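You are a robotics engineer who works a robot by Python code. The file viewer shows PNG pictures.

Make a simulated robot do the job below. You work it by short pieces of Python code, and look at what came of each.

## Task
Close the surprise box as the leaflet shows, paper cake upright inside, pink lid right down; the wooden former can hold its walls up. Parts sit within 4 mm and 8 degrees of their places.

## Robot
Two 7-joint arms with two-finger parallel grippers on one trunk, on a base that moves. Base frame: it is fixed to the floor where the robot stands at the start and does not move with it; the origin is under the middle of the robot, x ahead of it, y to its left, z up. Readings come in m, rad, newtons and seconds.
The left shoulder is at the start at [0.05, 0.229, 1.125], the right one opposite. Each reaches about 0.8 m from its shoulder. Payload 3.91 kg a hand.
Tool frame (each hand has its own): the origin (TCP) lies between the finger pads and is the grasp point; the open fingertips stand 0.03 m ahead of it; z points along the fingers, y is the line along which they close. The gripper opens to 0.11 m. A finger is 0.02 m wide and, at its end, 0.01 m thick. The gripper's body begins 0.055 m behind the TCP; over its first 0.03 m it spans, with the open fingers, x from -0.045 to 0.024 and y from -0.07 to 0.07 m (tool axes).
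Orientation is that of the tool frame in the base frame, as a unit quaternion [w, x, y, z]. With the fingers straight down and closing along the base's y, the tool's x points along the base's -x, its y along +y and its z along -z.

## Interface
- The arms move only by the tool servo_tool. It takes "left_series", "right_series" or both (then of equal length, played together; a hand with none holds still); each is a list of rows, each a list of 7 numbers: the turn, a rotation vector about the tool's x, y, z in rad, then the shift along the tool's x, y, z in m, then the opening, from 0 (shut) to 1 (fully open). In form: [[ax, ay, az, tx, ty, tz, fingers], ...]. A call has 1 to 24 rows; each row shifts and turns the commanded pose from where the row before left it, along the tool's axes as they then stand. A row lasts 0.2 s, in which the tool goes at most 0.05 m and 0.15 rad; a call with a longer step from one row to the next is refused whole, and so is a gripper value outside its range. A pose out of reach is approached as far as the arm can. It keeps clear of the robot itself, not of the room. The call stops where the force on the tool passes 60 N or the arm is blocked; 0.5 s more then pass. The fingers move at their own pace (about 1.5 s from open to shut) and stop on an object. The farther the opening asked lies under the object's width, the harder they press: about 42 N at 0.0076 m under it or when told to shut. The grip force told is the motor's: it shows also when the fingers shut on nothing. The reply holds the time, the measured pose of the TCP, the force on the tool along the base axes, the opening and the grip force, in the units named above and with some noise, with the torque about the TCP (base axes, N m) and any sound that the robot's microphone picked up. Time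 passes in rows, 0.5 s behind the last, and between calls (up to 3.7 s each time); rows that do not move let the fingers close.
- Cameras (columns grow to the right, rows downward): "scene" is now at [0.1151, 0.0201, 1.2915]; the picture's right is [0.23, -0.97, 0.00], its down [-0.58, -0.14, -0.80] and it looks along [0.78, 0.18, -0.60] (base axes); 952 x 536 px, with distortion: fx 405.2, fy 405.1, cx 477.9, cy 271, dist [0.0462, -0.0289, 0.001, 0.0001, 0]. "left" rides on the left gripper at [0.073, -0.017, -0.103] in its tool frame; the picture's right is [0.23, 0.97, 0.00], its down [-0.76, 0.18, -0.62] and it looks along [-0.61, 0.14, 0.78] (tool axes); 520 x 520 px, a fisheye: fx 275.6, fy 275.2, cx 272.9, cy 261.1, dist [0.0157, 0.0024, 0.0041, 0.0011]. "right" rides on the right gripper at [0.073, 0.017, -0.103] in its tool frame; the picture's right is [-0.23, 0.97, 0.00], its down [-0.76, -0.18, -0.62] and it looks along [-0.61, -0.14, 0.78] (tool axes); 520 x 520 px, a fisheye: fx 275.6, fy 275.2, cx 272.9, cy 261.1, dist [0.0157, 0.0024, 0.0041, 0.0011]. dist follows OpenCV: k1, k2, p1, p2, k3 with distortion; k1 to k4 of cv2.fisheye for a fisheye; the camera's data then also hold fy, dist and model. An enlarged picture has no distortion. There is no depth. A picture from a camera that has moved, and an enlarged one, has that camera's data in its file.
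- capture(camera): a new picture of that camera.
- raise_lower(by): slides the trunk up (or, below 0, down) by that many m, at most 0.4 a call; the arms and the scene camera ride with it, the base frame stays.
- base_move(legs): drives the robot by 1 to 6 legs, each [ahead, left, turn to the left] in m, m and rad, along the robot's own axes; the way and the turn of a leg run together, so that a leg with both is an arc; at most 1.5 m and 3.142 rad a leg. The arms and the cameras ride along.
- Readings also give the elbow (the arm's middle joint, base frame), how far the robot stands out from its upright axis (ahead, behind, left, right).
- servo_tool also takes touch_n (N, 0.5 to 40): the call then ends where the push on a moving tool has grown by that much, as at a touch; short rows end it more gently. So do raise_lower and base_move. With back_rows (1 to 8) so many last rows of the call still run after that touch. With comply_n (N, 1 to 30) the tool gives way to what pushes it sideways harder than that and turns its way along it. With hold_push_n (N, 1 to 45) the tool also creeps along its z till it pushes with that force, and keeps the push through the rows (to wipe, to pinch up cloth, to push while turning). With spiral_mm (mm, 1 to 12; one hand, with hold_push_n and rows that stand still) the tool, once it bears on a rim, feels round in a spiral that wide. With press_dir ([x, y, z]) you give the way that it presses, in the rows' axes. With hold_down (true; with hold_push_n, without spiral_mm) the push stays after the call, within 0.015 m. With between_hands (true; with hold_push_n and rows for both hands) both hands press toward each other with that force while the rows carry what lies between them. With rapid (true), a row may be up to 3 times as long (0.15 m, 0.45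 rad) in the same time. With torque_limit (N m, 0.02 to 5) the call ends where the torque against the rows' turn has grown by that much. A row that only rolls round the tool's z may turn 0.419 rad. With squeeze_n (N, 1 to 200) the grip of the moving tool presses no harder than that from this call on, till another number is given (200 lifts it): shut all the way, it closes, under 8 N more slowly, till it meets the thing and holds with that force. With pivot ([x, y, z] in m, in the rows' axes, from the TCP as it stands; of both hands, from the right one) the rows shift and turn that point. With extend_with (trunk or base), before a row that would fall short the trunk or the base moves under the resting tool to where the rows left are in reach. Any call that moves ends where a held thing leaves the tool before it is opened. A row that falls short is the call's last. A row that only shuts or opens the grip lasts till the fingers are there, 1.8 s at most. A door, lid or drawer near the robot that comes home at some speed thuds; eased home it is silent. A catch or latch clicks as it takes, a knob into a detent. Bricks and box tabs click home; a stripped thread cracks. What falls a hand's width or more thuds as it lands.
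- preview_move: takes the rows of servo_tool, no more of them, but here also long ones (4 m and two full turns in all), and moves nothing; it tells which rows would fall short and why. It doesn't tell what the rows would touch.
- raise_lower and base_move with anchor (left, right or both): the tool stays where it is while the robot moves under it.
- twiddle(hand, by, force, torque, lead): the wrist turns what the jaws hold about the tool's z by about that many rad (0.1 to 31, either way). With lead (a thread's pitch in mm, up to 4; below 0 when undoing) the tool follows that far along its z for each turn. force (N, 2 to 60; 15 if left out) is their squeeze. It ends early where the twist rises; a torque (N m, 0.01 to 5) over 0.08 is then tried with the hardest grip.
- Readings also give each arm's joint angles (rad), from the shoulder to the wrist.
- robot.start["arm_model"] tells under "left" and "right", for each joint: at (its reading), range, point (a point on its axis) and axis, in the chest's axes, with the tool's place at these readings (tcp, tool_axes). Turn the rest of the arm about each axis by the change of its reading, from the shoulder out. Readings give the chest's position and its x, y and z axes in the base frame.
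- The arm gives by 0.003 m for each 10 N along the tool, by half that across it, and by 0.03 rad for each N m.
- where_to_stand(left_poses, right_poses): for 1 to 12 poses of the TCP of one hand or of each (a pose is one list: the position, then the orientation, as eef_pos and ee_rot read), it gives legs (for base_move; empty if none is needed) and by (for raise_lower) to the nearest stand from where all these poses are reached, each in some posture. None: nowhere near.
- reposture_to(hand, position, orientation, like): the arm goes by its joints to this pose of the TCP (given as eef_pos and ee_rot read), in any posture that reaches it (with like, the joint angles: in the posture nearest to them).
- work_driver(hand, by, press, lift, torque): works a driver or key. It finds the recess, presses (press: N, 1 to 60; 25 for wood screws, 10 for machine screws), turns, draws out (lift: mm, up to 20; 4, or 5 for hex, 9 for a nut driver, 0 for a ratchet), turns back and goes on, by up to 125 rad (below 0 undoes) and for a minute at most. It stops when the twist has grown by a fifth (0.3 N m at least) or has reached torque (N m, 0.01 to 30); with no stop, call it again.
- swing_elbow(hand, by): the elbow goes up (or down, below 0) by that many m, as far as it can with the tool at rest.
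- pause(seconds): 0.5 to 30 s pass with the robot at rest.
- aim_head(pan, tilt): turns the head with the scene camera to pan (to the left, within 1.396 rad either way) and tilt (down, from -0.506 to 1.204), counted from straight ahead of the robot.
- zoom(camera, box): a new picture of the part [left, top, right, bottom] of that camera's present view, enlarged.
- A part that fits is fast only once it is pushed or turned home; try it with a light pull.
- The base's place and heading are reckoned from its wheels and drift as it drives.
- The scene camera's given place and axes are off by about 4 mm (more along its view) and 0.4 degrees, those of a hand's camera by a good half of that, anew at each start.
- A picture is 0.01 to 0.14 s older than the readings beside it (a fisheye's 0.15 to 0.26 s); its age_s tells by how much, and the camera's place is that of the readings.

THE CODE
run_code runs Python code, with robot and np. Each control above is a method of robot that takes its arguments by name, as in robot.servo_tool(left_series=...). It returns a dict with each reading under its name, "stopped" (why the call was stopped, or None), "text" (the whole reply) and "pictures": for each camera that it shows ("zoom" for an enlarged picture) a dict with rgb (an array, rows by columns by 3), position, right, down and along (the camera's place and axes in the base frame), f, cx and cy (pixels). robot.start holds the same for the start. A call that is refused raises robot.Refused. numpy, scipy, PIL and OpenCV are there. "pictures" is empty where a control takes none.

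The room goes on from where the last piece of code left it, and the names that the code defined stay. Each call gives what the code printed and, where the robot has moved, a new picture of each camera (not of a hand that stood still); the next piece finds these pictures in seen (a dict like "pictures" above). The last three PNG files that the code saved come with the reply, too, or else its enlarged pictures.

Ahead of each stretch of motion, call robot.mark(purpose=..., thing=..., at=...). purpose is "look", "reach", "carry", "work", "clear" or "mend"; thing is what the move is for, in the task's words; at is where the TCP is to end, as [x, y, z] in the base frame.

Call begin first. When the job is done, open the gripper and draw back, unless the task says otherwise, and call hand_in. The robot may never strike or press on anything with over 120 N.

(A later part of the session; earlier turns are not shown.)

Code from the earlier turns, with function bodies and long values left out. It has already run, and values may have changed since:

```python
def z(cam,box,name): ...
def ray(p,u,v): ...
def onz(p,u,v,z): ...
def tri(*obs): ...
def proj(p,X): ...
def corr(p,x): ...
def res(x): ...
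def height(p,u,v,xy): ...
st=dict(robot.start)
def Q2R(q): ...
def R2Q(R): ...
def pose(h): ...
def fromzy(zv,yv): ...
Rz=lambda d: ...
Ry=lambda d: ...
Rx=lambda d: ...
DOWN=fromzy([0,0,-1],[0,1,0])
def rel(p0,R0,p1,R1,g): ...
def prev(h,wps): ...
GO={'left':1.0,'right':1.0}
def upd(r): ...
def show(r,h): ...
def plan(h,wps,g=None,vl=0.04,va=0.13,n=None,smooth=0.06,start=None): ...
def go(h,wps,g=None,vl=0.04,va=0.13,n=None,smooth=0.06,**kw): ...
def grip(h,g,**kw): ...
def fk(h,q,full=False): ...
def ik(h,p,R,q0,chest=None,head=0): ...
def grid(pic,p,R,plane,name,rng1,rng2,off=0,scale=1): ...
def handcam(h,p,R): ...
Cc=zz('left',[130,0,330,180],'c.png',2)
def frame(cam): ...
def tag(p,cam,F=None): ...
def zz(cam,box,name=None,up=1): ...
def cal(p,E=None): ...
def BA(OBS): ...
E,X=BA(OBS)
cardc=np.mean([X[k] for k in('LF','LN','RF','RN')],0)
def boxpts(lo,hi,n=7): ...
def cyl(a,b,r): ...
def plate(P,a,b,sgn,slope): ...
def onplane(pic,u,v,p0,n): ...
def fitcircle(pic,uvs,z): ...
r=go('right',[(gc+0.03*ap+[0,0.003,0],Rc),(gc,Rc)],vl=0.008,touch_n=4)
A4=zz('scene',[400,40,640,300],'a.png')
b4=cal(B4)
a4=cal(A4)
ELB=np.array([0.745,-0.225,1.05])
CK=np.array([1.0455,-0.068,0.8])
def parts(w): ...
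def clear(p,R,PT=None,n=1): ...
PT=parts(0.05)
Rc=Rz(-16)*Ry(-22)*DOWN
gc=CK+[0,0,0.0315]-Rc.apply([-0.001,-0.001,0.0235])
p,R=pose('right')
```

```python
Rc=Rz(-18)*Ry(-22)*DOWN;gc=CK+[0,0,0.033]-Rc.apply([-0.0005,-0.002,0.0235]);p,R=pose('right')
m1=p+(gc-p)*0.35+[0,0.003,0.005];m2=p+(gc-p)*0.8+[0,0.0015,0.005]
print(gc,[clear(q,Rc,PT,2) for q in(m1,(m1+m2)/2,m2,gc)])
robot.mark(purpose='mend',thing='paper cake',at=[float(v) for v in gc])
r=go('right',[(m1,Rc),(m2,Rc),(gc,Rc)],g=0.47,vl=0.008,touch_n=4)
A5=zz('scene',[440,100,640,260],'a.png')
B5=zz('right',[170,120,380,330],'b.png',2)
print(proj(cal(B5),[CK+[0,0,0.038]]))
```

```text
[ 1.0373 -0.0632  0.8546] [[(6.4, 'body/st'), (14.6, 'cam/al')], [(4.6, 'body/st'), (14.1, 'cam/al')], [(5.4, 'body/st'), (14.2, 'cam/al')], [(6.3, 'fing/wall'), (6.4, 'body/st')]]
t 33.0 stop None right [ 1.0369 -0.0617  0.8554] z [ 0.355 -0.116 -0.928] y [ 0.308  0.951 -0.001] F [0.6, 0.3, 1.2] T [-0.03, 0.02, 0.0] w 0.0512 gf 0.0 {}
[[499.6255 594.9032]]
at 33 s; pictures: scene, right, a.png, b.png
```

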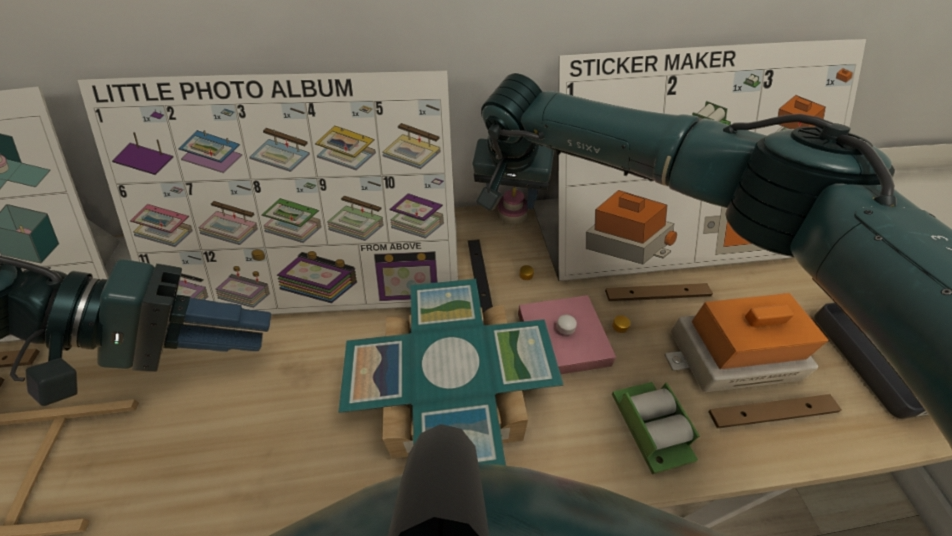

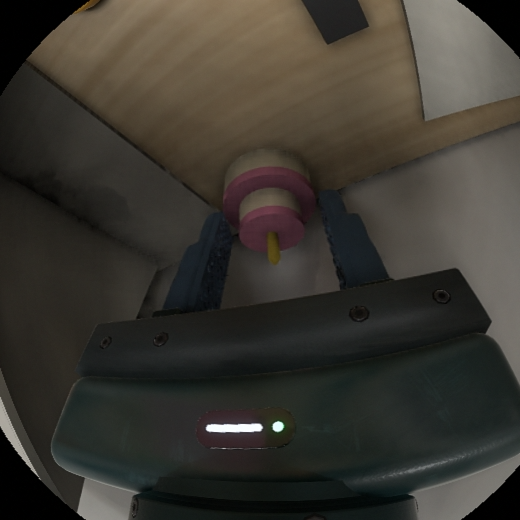

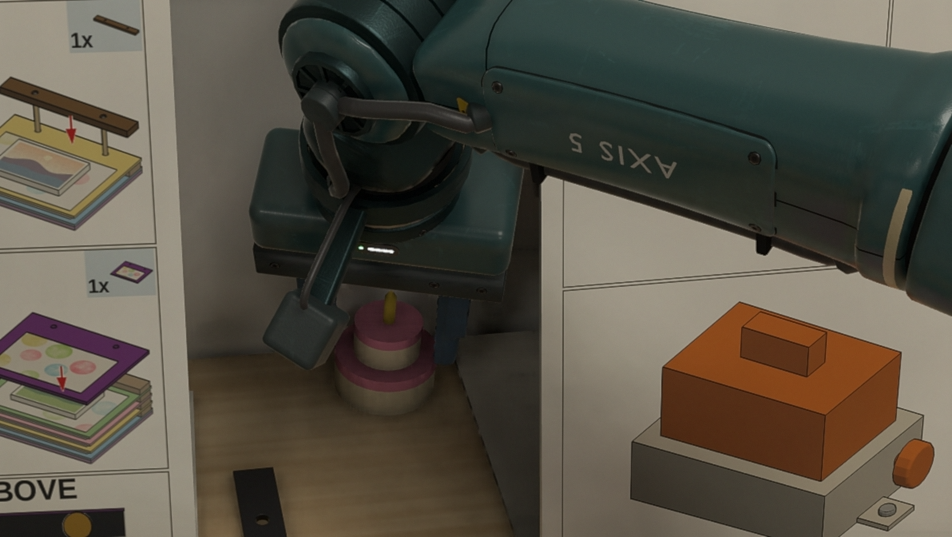

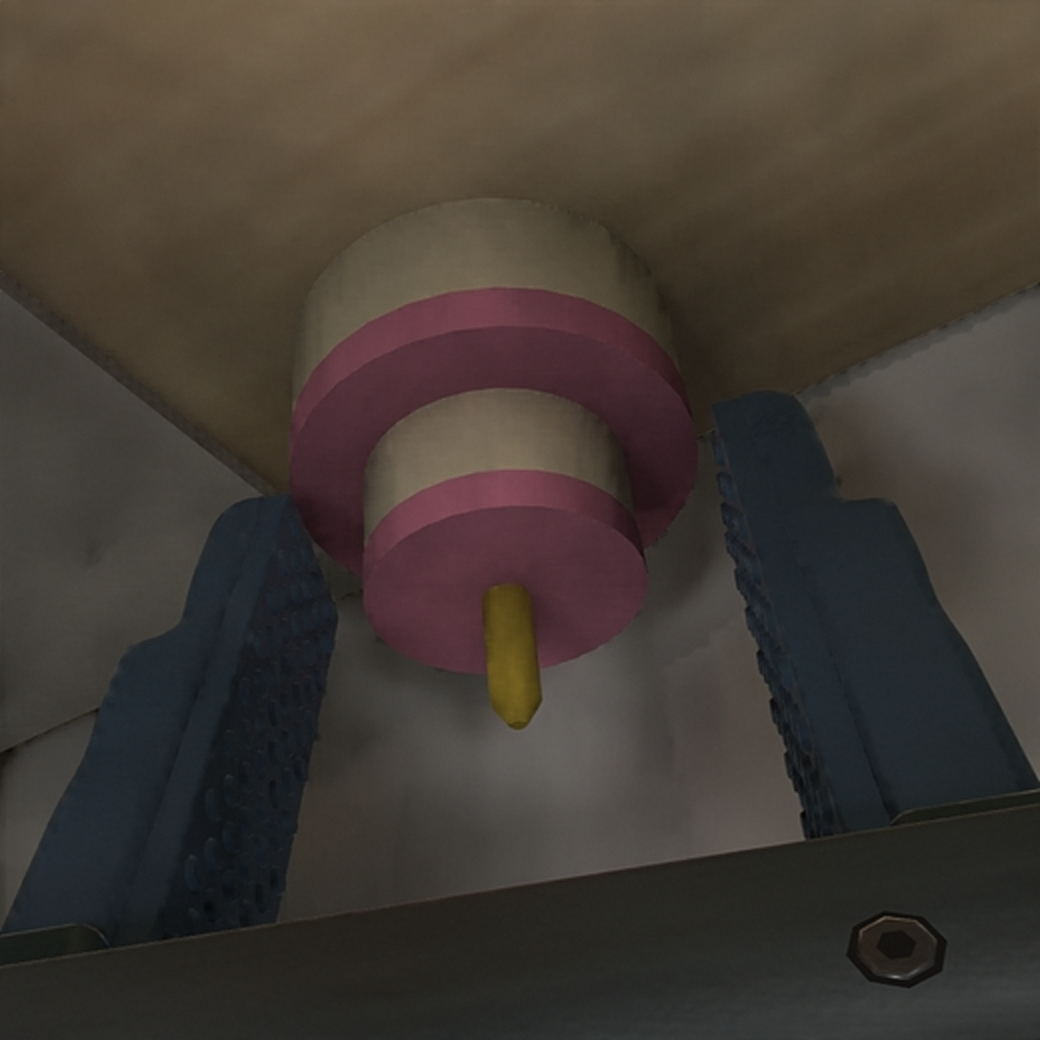

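```python
b5=cal(B5);t=tri((b5,508,592),(cal(A5),389,321),(b4,591,795));print(t)
p,R=pose('right');print(R.inv().apply(t[0]-p))
robot.mark(purpose='reach',thing='paper cake',at=[float(v) for v in gc])
d=R.inv().apply([-0.001,-0.0008,-0.0013])
r=robot.servo_tool(right_series=[[0,0,0,*map(float,d),0.40],[0,0,0,0,0,0,0.0]],squeeze_n=14);upd(r);GO['right']=0.0;show(r,'right')
pgc,Rgc=pose('right')
A6=zz('scene',[480,160,560,230],'a.png')
B6=zz('right',[200,135,340,275],'b.png',2)
```

```text
(array([ 1.0405, -0.0652,  0.8411]), [0.001, 0.0009, 0.0005])
[ 0.0012 -0.0022  0.0149]
t 34.7 stop None right [ 1.038  -0.0628  0.853 ] z [ 0.355 -0.116 -0.928] y [ 0.308  0.951 -0.001] F [0.6, -1.0, -0.4] T [-0.06, -0.02, 0.02] w 0.0329 gf 11.9 {}
at 35 s; pictures: scene, right, a.png, b.png
```

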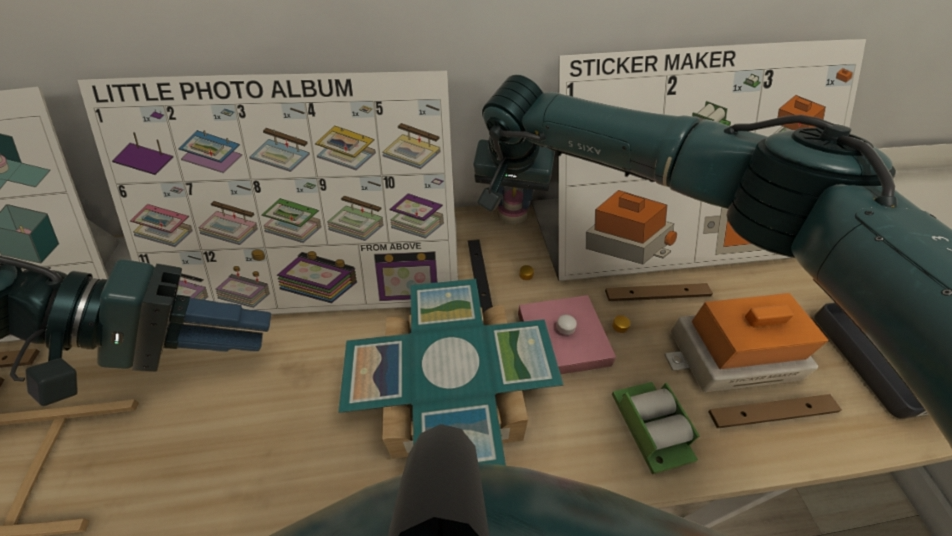

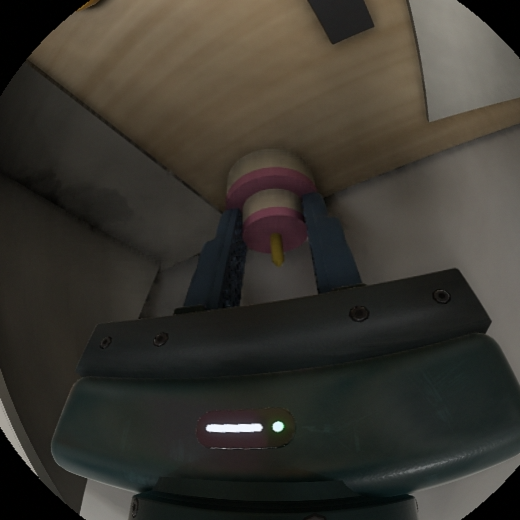

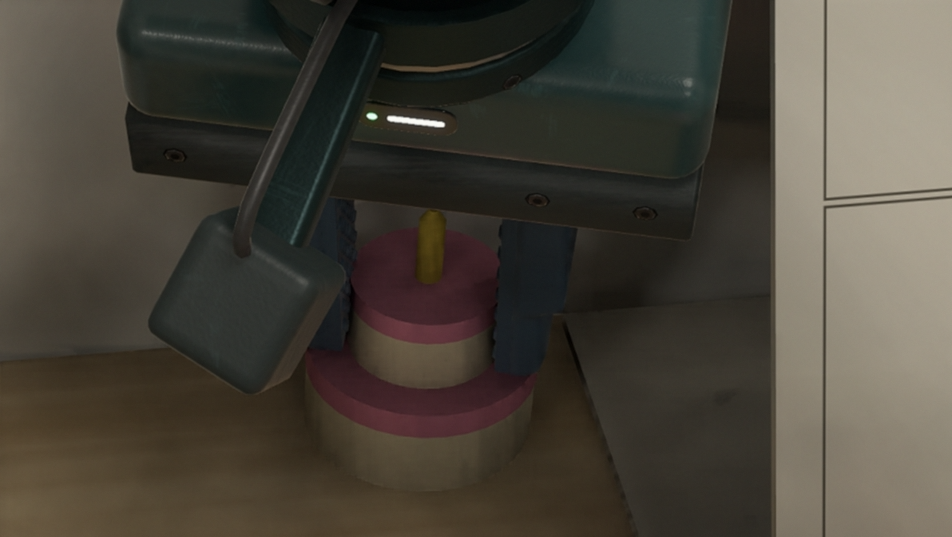

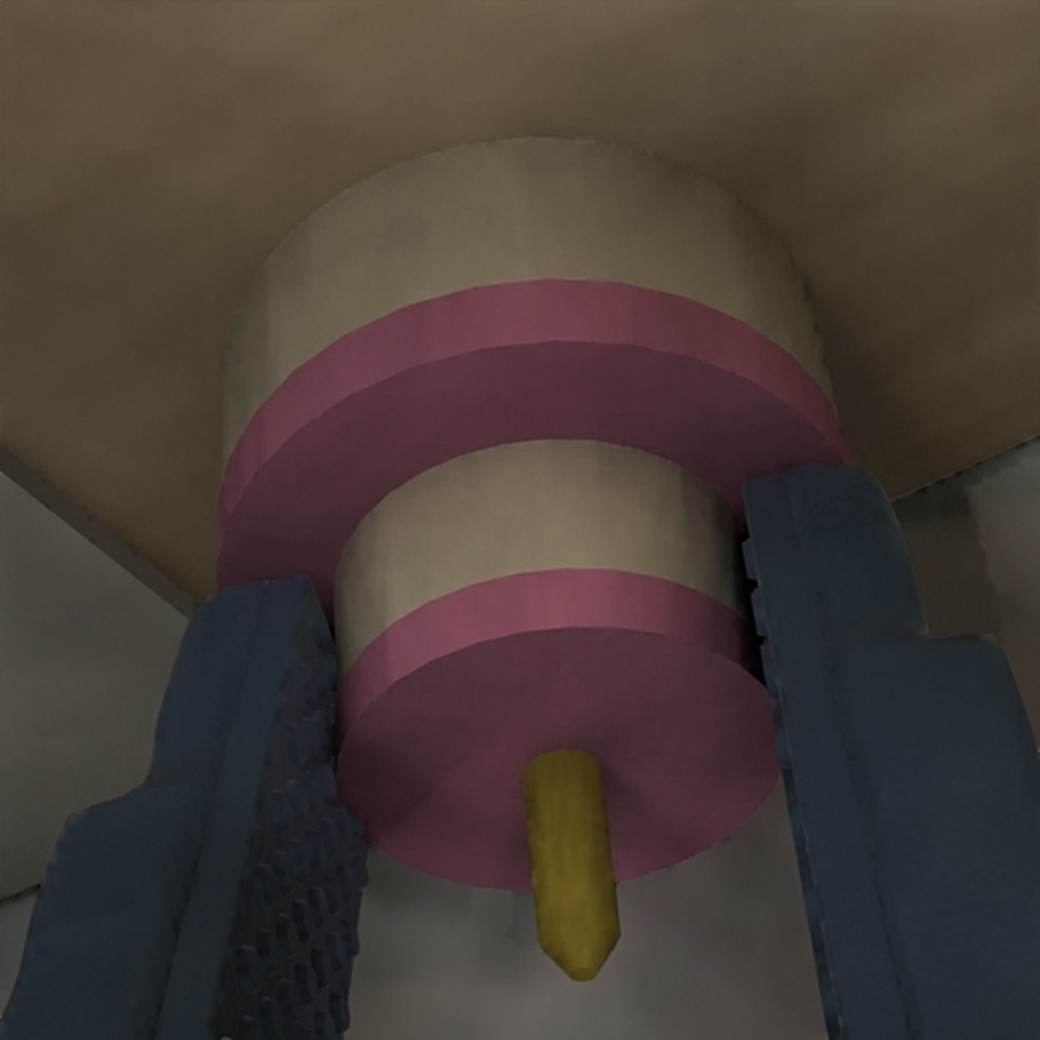

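```python
b6=cal(B6);a6=cal(A6)
for h in(0.838,0.84): print(onz(b6,562,758,h),onz(a6,430,277,h))
ck_t=Rgc.inv().apply(np.array([*onz(b6,562,758,0.839)[:2],0.8])-pgc);print('cake foot in tool',ck_t)
p,R=pose('right');PT=parts(0.035)
Rb=Rz(19)*Rgc
tgt=np.array([cardc[0],cardc[1],0.861+0.007])-Rb.apply(ck_t);print(tgt)
w1=[np.array(v) for v in([1.026,-0.0565,0.859],[1.0,-0.047,0.861],[0.975,-0.042,0.866],[0.93,-0.042,0.922])]
print([clear(q,R,PT,1) for q in w1])
print(prev('right',[(w1[-1],R),(tgt,Rb),(tgt-[0,0,0.07],Rb)])['text'])
robot.mark(purpose='carry',thing='paper cake',at=[float(v) for v in tgt-[0,0,0.007]])
r=go('right',[(q,R) for q in w1],vl=0.012,smooth=0.05)
r=go('right',[(np.array([0.88,-0.03,0.955]),Rz(3)*R),(tgt+[0.01,-0.005,0.03],Rb),(tgt,Rb)],vl=0.025)
A7=zz('scene',[330,260,630,470],'a.png')
B7=zz('right',[110,20,430,340],'b.png',2)
C7=zz('left',[130,0,330,180],'c.png',2)
```

```text
[ 1.0453 -0.0672  0.838 ] [ 1.0426 -0.0661  0.838 ]
[ 1.0428 -0.066   0.84  ] [ 1.0401 -0.0656  0.84  ]
cake foot in tool [ 0.0133 -0.0017  0.0518]
[0.7232 0.062  0.921 ]
[[(7.2, 'body/st')], [(8.4, 'body/st')], [(5.0, 'body/al')], [(24.1, 'body/al')]]
every row is in reach
t 37.9 stop None right [ 0.9276 -0.0423  0.9242] z [ 0.355 -0.116 -0.928] y [ 0.308  0.951 -0.001] F [-0.2, 0.2, 0.0] T [0.0, 0.0, 0.01] w 0.0329 gf 11.6 {}
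t 40.9 stop None right [0.7244 0.0627 0.9201] z [ 0.375  0.009 -0.927] y [-0.015  1.     0.003] F [0.2, -0.8, -0.6] T [0.0, 0.02, 0.02] w 0.0329 gf 11.4 {}
at 41 s; pictures: scene, right, a.png, b.png, c.png
```

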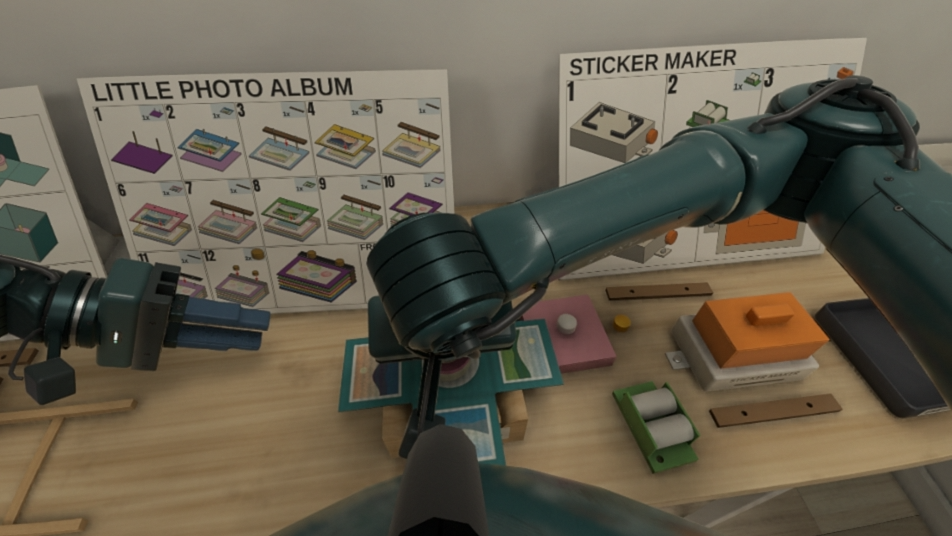

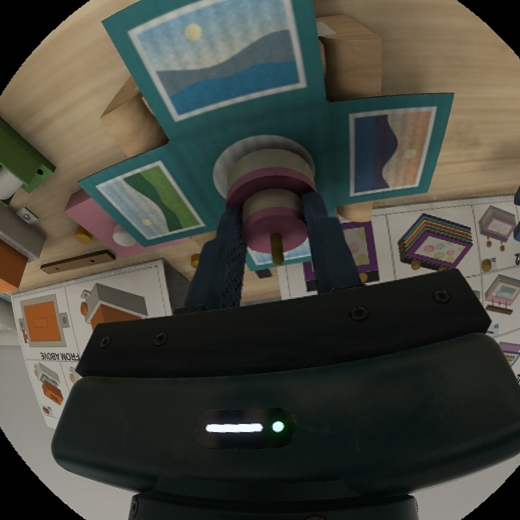

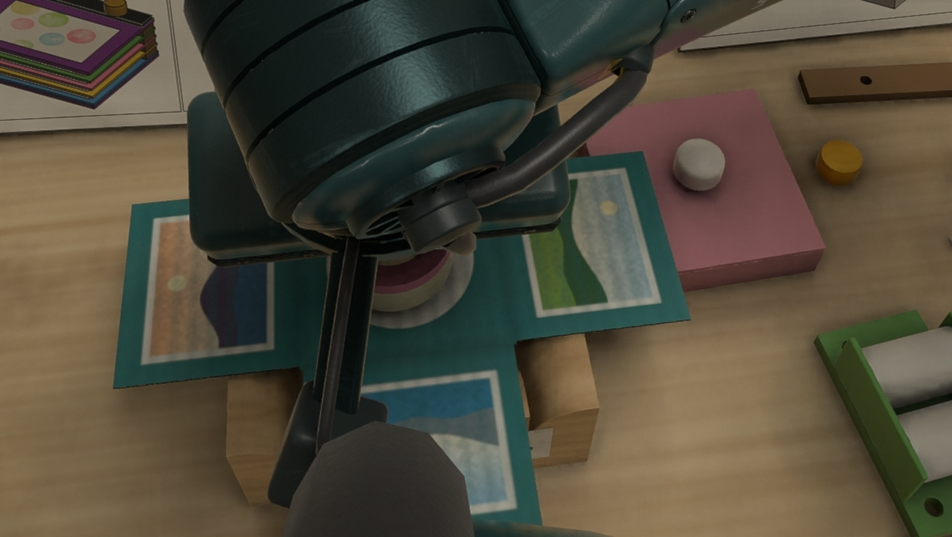

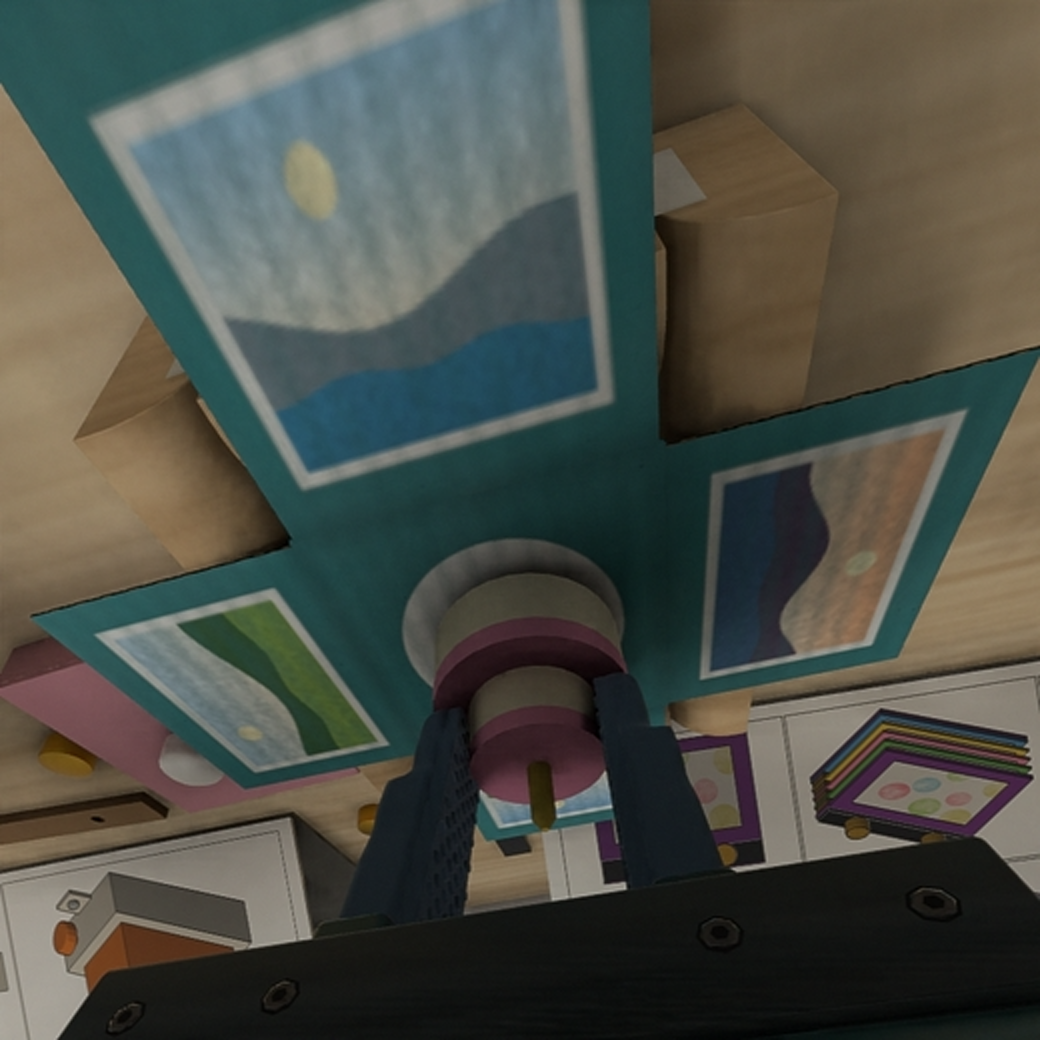

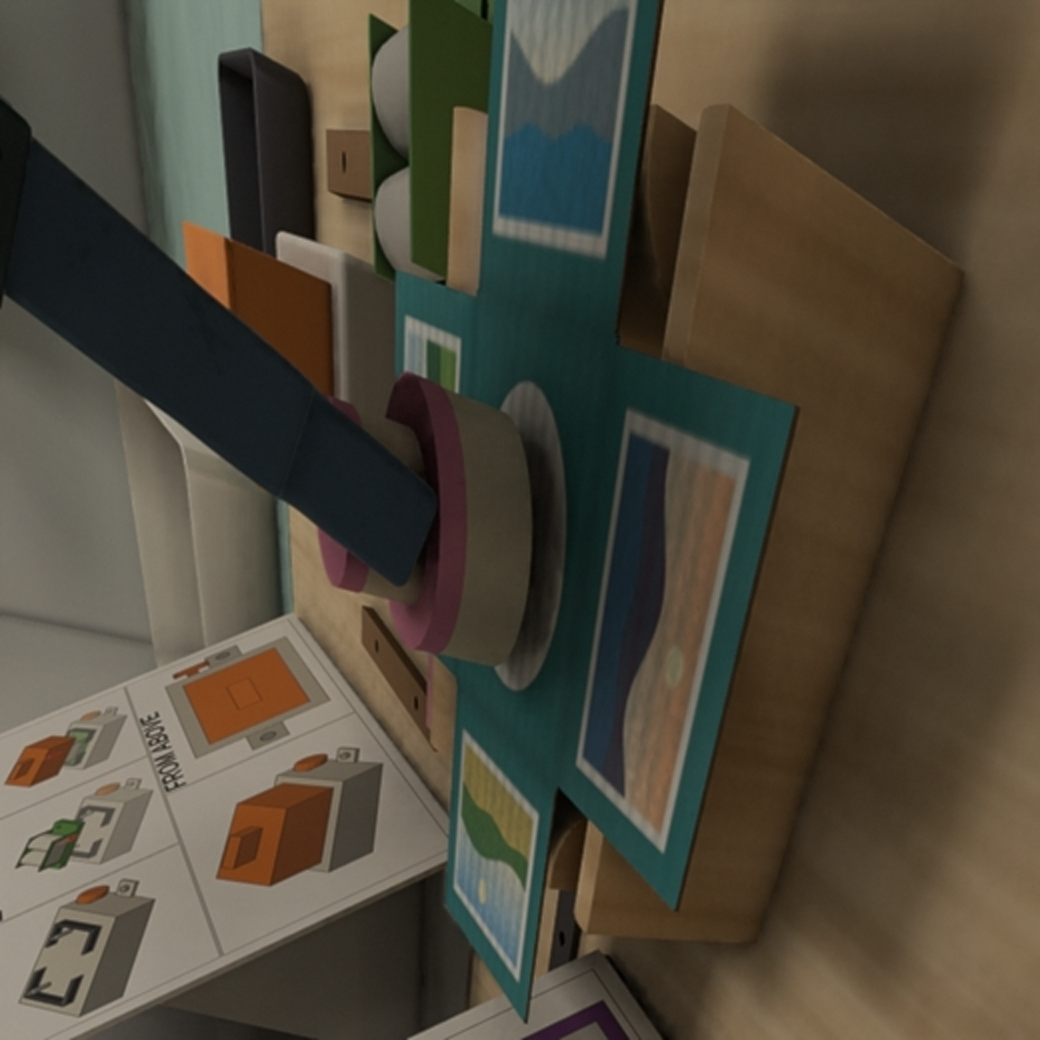

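```python
b7=cal(B7);c7=cal(C7);a7=cal(A7)
print('circle R',fitcircle(b7,[(403,625),(415,672),(420,585),(460,553),(525,538),(580,553),(615,587),(624,620)],0.8607))
print('circle L',fitcircle(c7,[(526,381),(550,411),(566,500),(562,590),(545,660),(517,690),(497,668),(504,402)],0.8607))
print('circle L0',fitcircle(cal(Cc),[(526,381),(550,411),(567,500),(562,590),(545,660),(517,690),(497,668),(504,402),(478,550)],0.8607))
for h in(0.866,0.867,0.868):
    print(h,'foot R',fitcircle(b7,[(440,628),(462,597),(495,579),(535,573),(575,581),(605,603)],h),'foot L',fitcircle(c7,[(505,411),(522,445),(531,510),(527,590),(512,645),(494,665)],h))
for h in(0.886,0.887,0.888):
    print(h,'t1 R',fitcircle(b7,[(434,705),(455,672),(495,645),(545,636),(590,646),(620,670)],h),'t1 L',fitcircle(c7,[(407,373),(425,400),(437,470),(436,570),(425,635),(413,650),(389,610),(386,412)],h))
print(tri((b7,837,192),(c7,727,104),(a7,227,456)),tri((b7,75,440),(c7,455,108),(a7,600,408)),tri((b7,666,440),(c7,617,343),(a7,300,367)),tri((b7,291,545),(c7,477,295),(a7,515,342)))
p,R=pose('right');print(p+R.apply(ck_t))
```

```text
circle R [0.7306 0.0598 0.0316]
circle L [0.7302 0.0607 0.0317]
circle L0 [0.7302 0.0607 0.0317]
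0.866 foot R [0.7304 0.0631 0.0253] foot L [0.7317 0.0567 0.0265]
0.867 foot R [0.7294 0.0632 0.0251] foot L [0.7313 0.0595 0.0263]
0.868 foot R [0.7285 0.0633 0.0249] foot L [0.7309 0.0622 0.026 ]
0.886 t1 R [0.733  0.0625 0.0259] t1 L [0.7336 0.0469 0.0275]
0.887 t1 R [0.7318 0.0626 0.0257] t1 L [0.7332 0.0504 0.0272]
0.888 t1 R [0.7307 0.0628 0.0254] t1 L [0.7327 0.0539 0.0269]
(array([0.6547, 0.1309, 0.8587]), [0.0011, 0.0003, 0.001]) (array([ 0.6577, -0.0138,  0.8584]), [0.0013, 0.0006, 0.0008]) (array([0.6863, 0.1032, 0.8599]), [0.0005, 0.0001, 0.0005]) (array([0.6877, 0.0156, 0.8603]), [0.0005, 0.0001, 0.0005])
[0.7315 0.0613 0.8671]
at 41 s; pictures: none, as the robot has not moved
```

```python
p,R=pose('right')
t0=p+[-0.0003,-0.0028,-0.0063]
robot.mark(purpose='work',thing='surprise box card',at=[float(v) for v in t0+[-0.0018,0,-0.059]])
r=go('right',[(t0+[0,0,0.003],R),(t0,R),(t0+[-0.0004,0,-0.008],R),(t0+[-0.0016,0,-0.025],R)],vl=0.003,smooth=0.02,touch_n=8)
B7=zz('right',[110,20,430,340],'b.png',2)
C7=zz('left',[130,0,330,180],'c.png',2)
```

```text
t 43.8 stop stopped in row 12 (right hand): the force on the tool changed by as much as was asked; the commanded pose now lies on the row's line, as far along as the tool got right [0.722  0.0597 0.8982] z [ 0.375  0.008 -0.927] y [-0.013  1.     0.004] F [-0.5, 0.9, 1.5] T [0.02, -0.01, -0.03] w 0.0329 gf 11.1 {}
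at 44 s; pictures: scene, right, b.png, c.png
```

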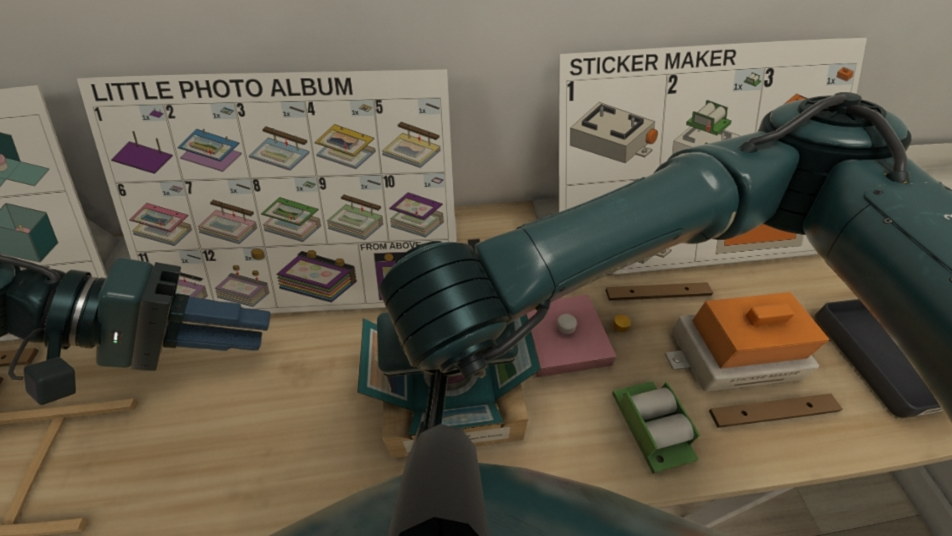

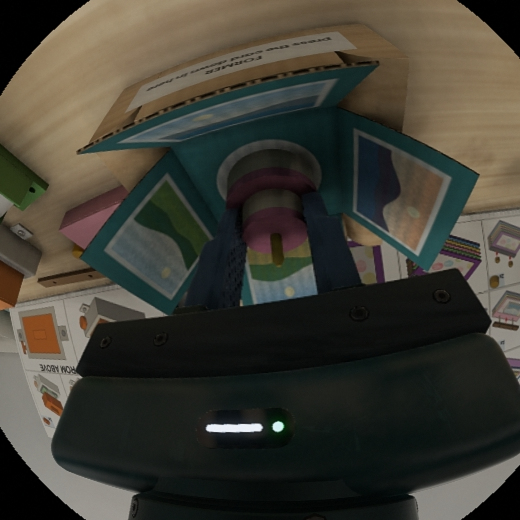

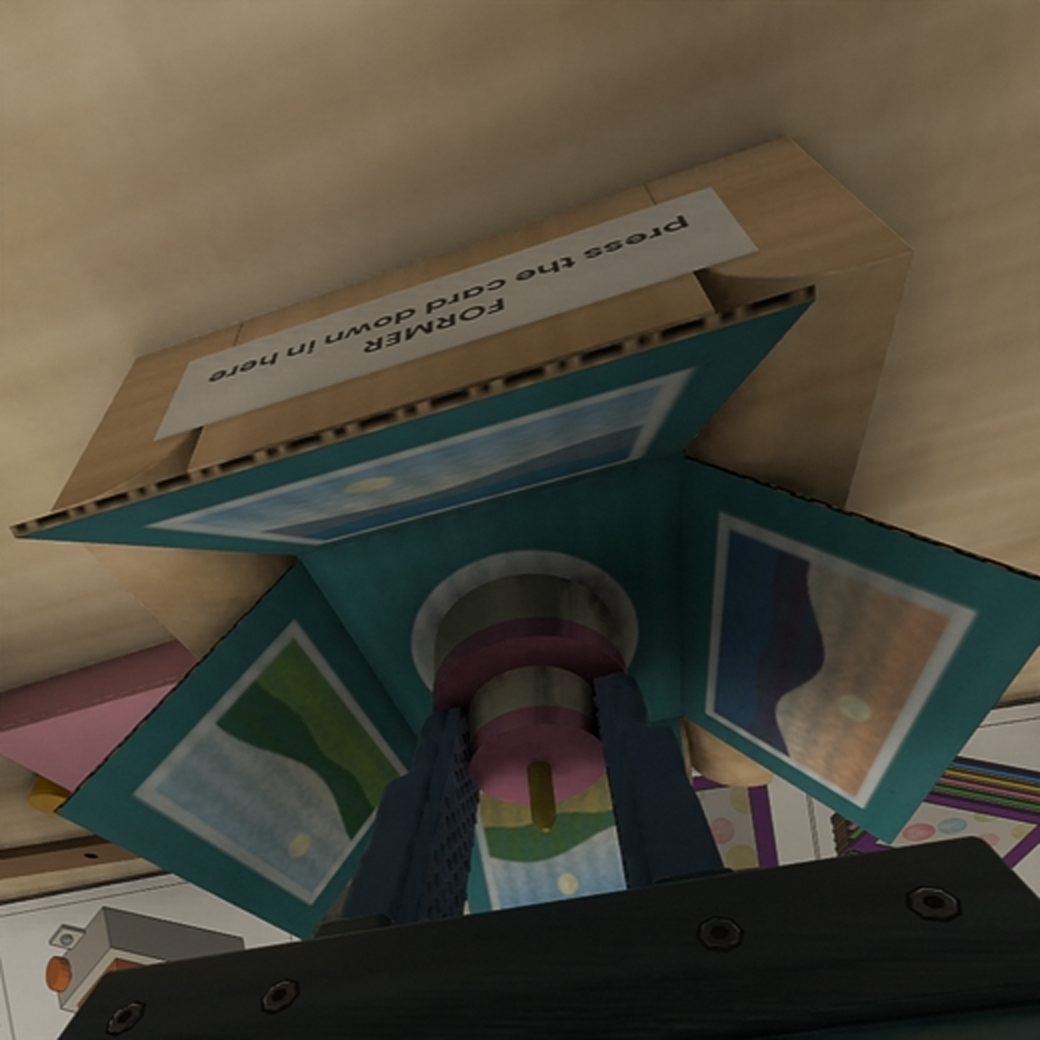

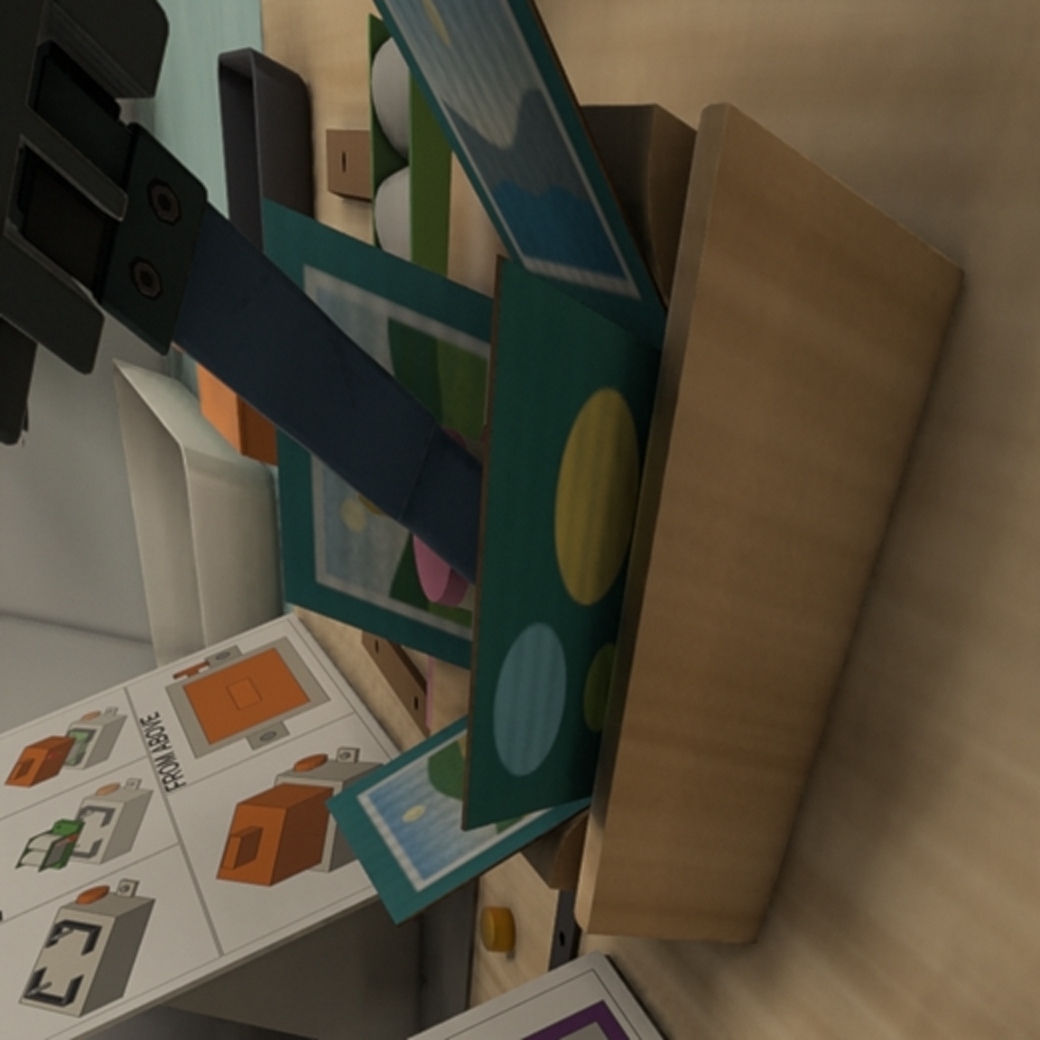

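```python
p,R=pose('right')
r=go('right',[(p+[-0.0003,0,-0.024],R)],vl=0.003,touch_n=15)
B7=zz('right',[110,20,430,340],'b.png',2)
C7=zz('left',[130,0,330,180],'c.png',2)
```

```text
t 46.3 stop None right [0.7219 0.0601 0.8742] z [ 0.373  0.006 -0.928] y [-0.011  1.     0.002] F [-0.5, 0.4, 2.2] T [0.03, -0.01, 0.02] w 0.0328 gf 11.0 {}
at 46 s; pictures: scene, right, b.png, c.png
```

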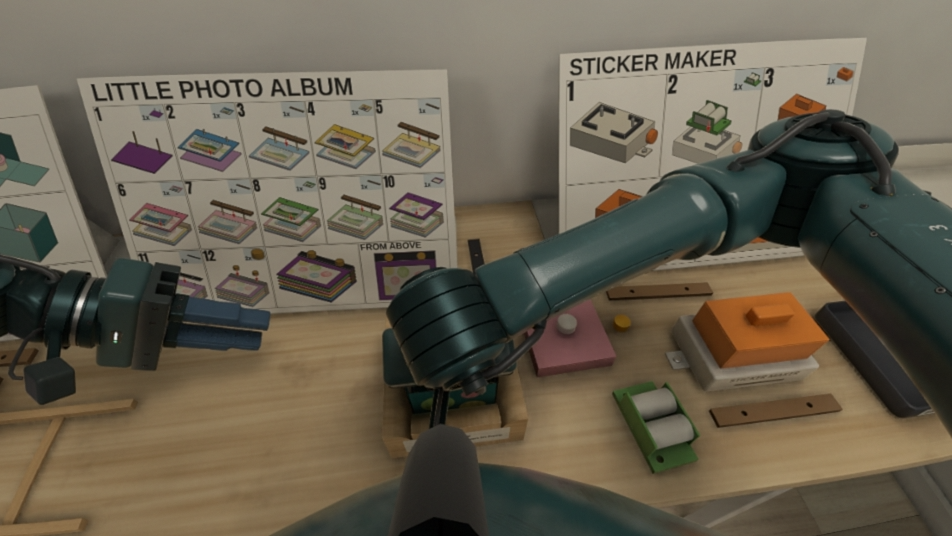

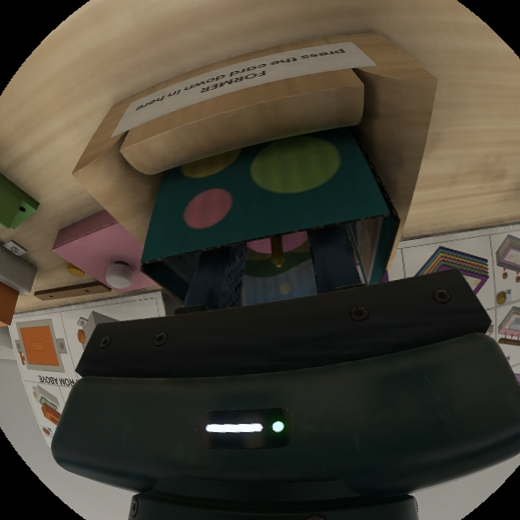

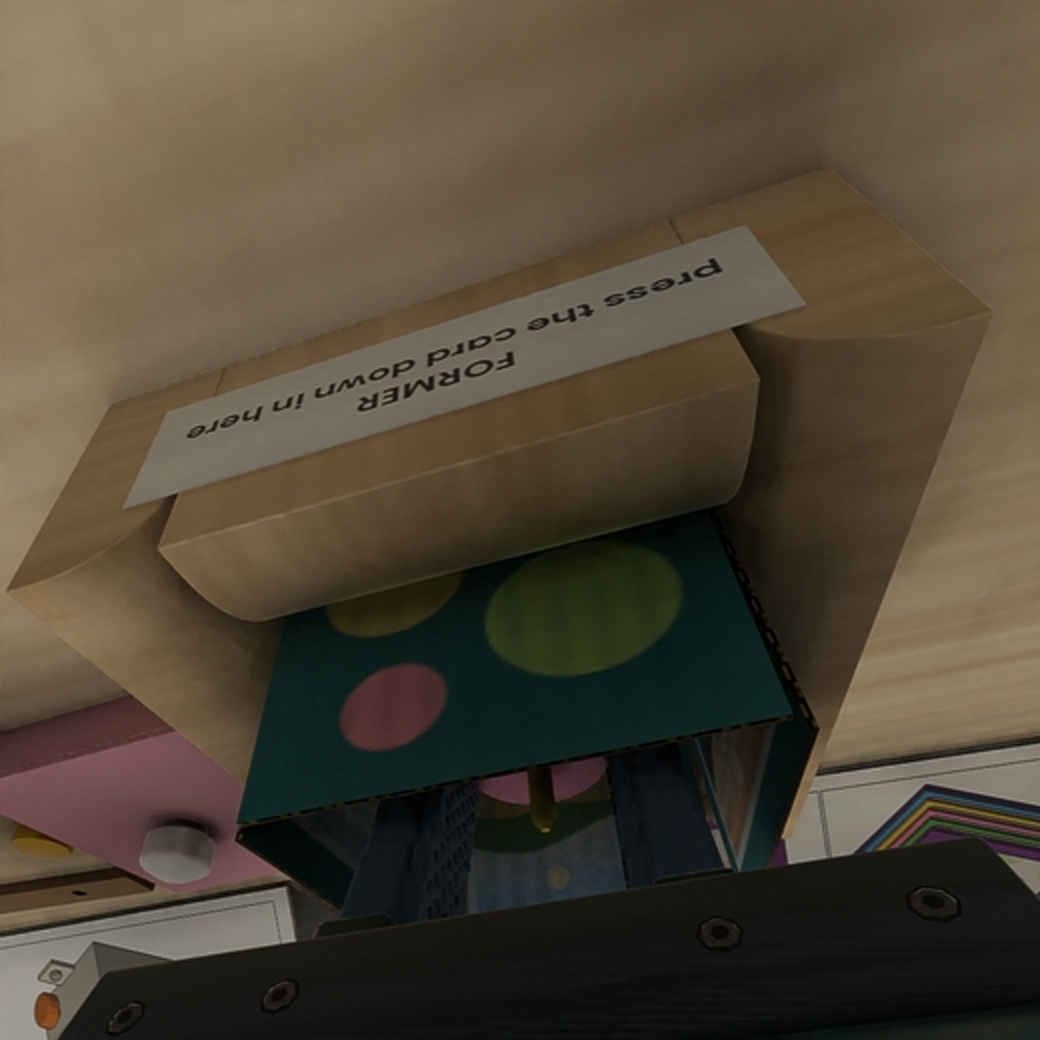

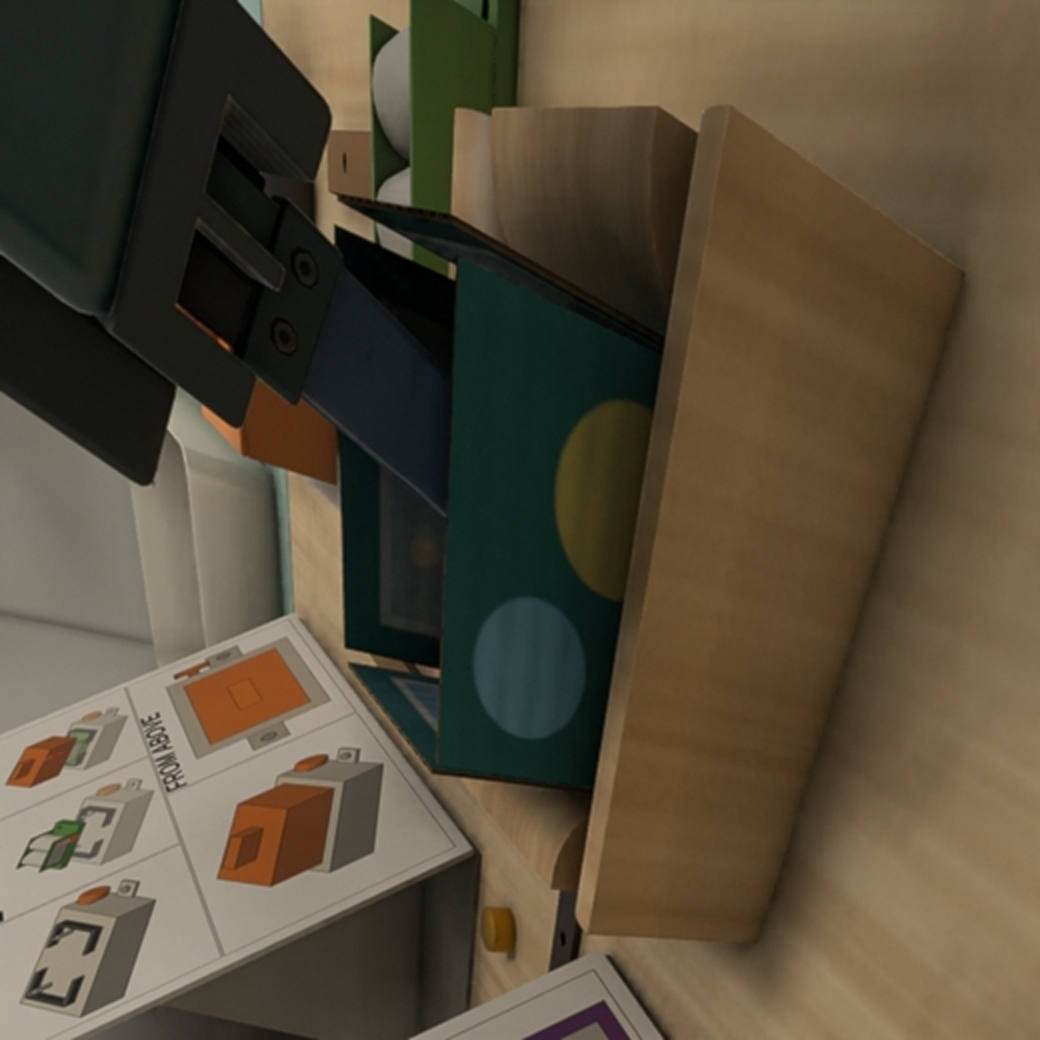

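```python
p,R=pose('right')
r=go('right',[(np.array([p[0]-0.0004,p[1],0.8515]),R)],vl=0.0025,touch_n=7)
B7=zz('right',[110,20,430,340],'b.png',2)
C7=zz('left',[130,0,330,180],'c.png',2)
```

```text
t 49.4 stop stopped in row 12 (right hand): the force on the tool changed by as much as was asked; the commanded pose now lies on the row's line, as far along as the tool got right [0.7211 0.0591 0.8551] z [ 0.377  0.009 -0.926] y [-0.017  1.     0.003] F [-1.3, -0.9, 0.8] T [-0.01, -0.02, 0.02] w 0.0329 gf 11.0 {}
at 49 s; pictures: scene, right, b.png, c.png
```

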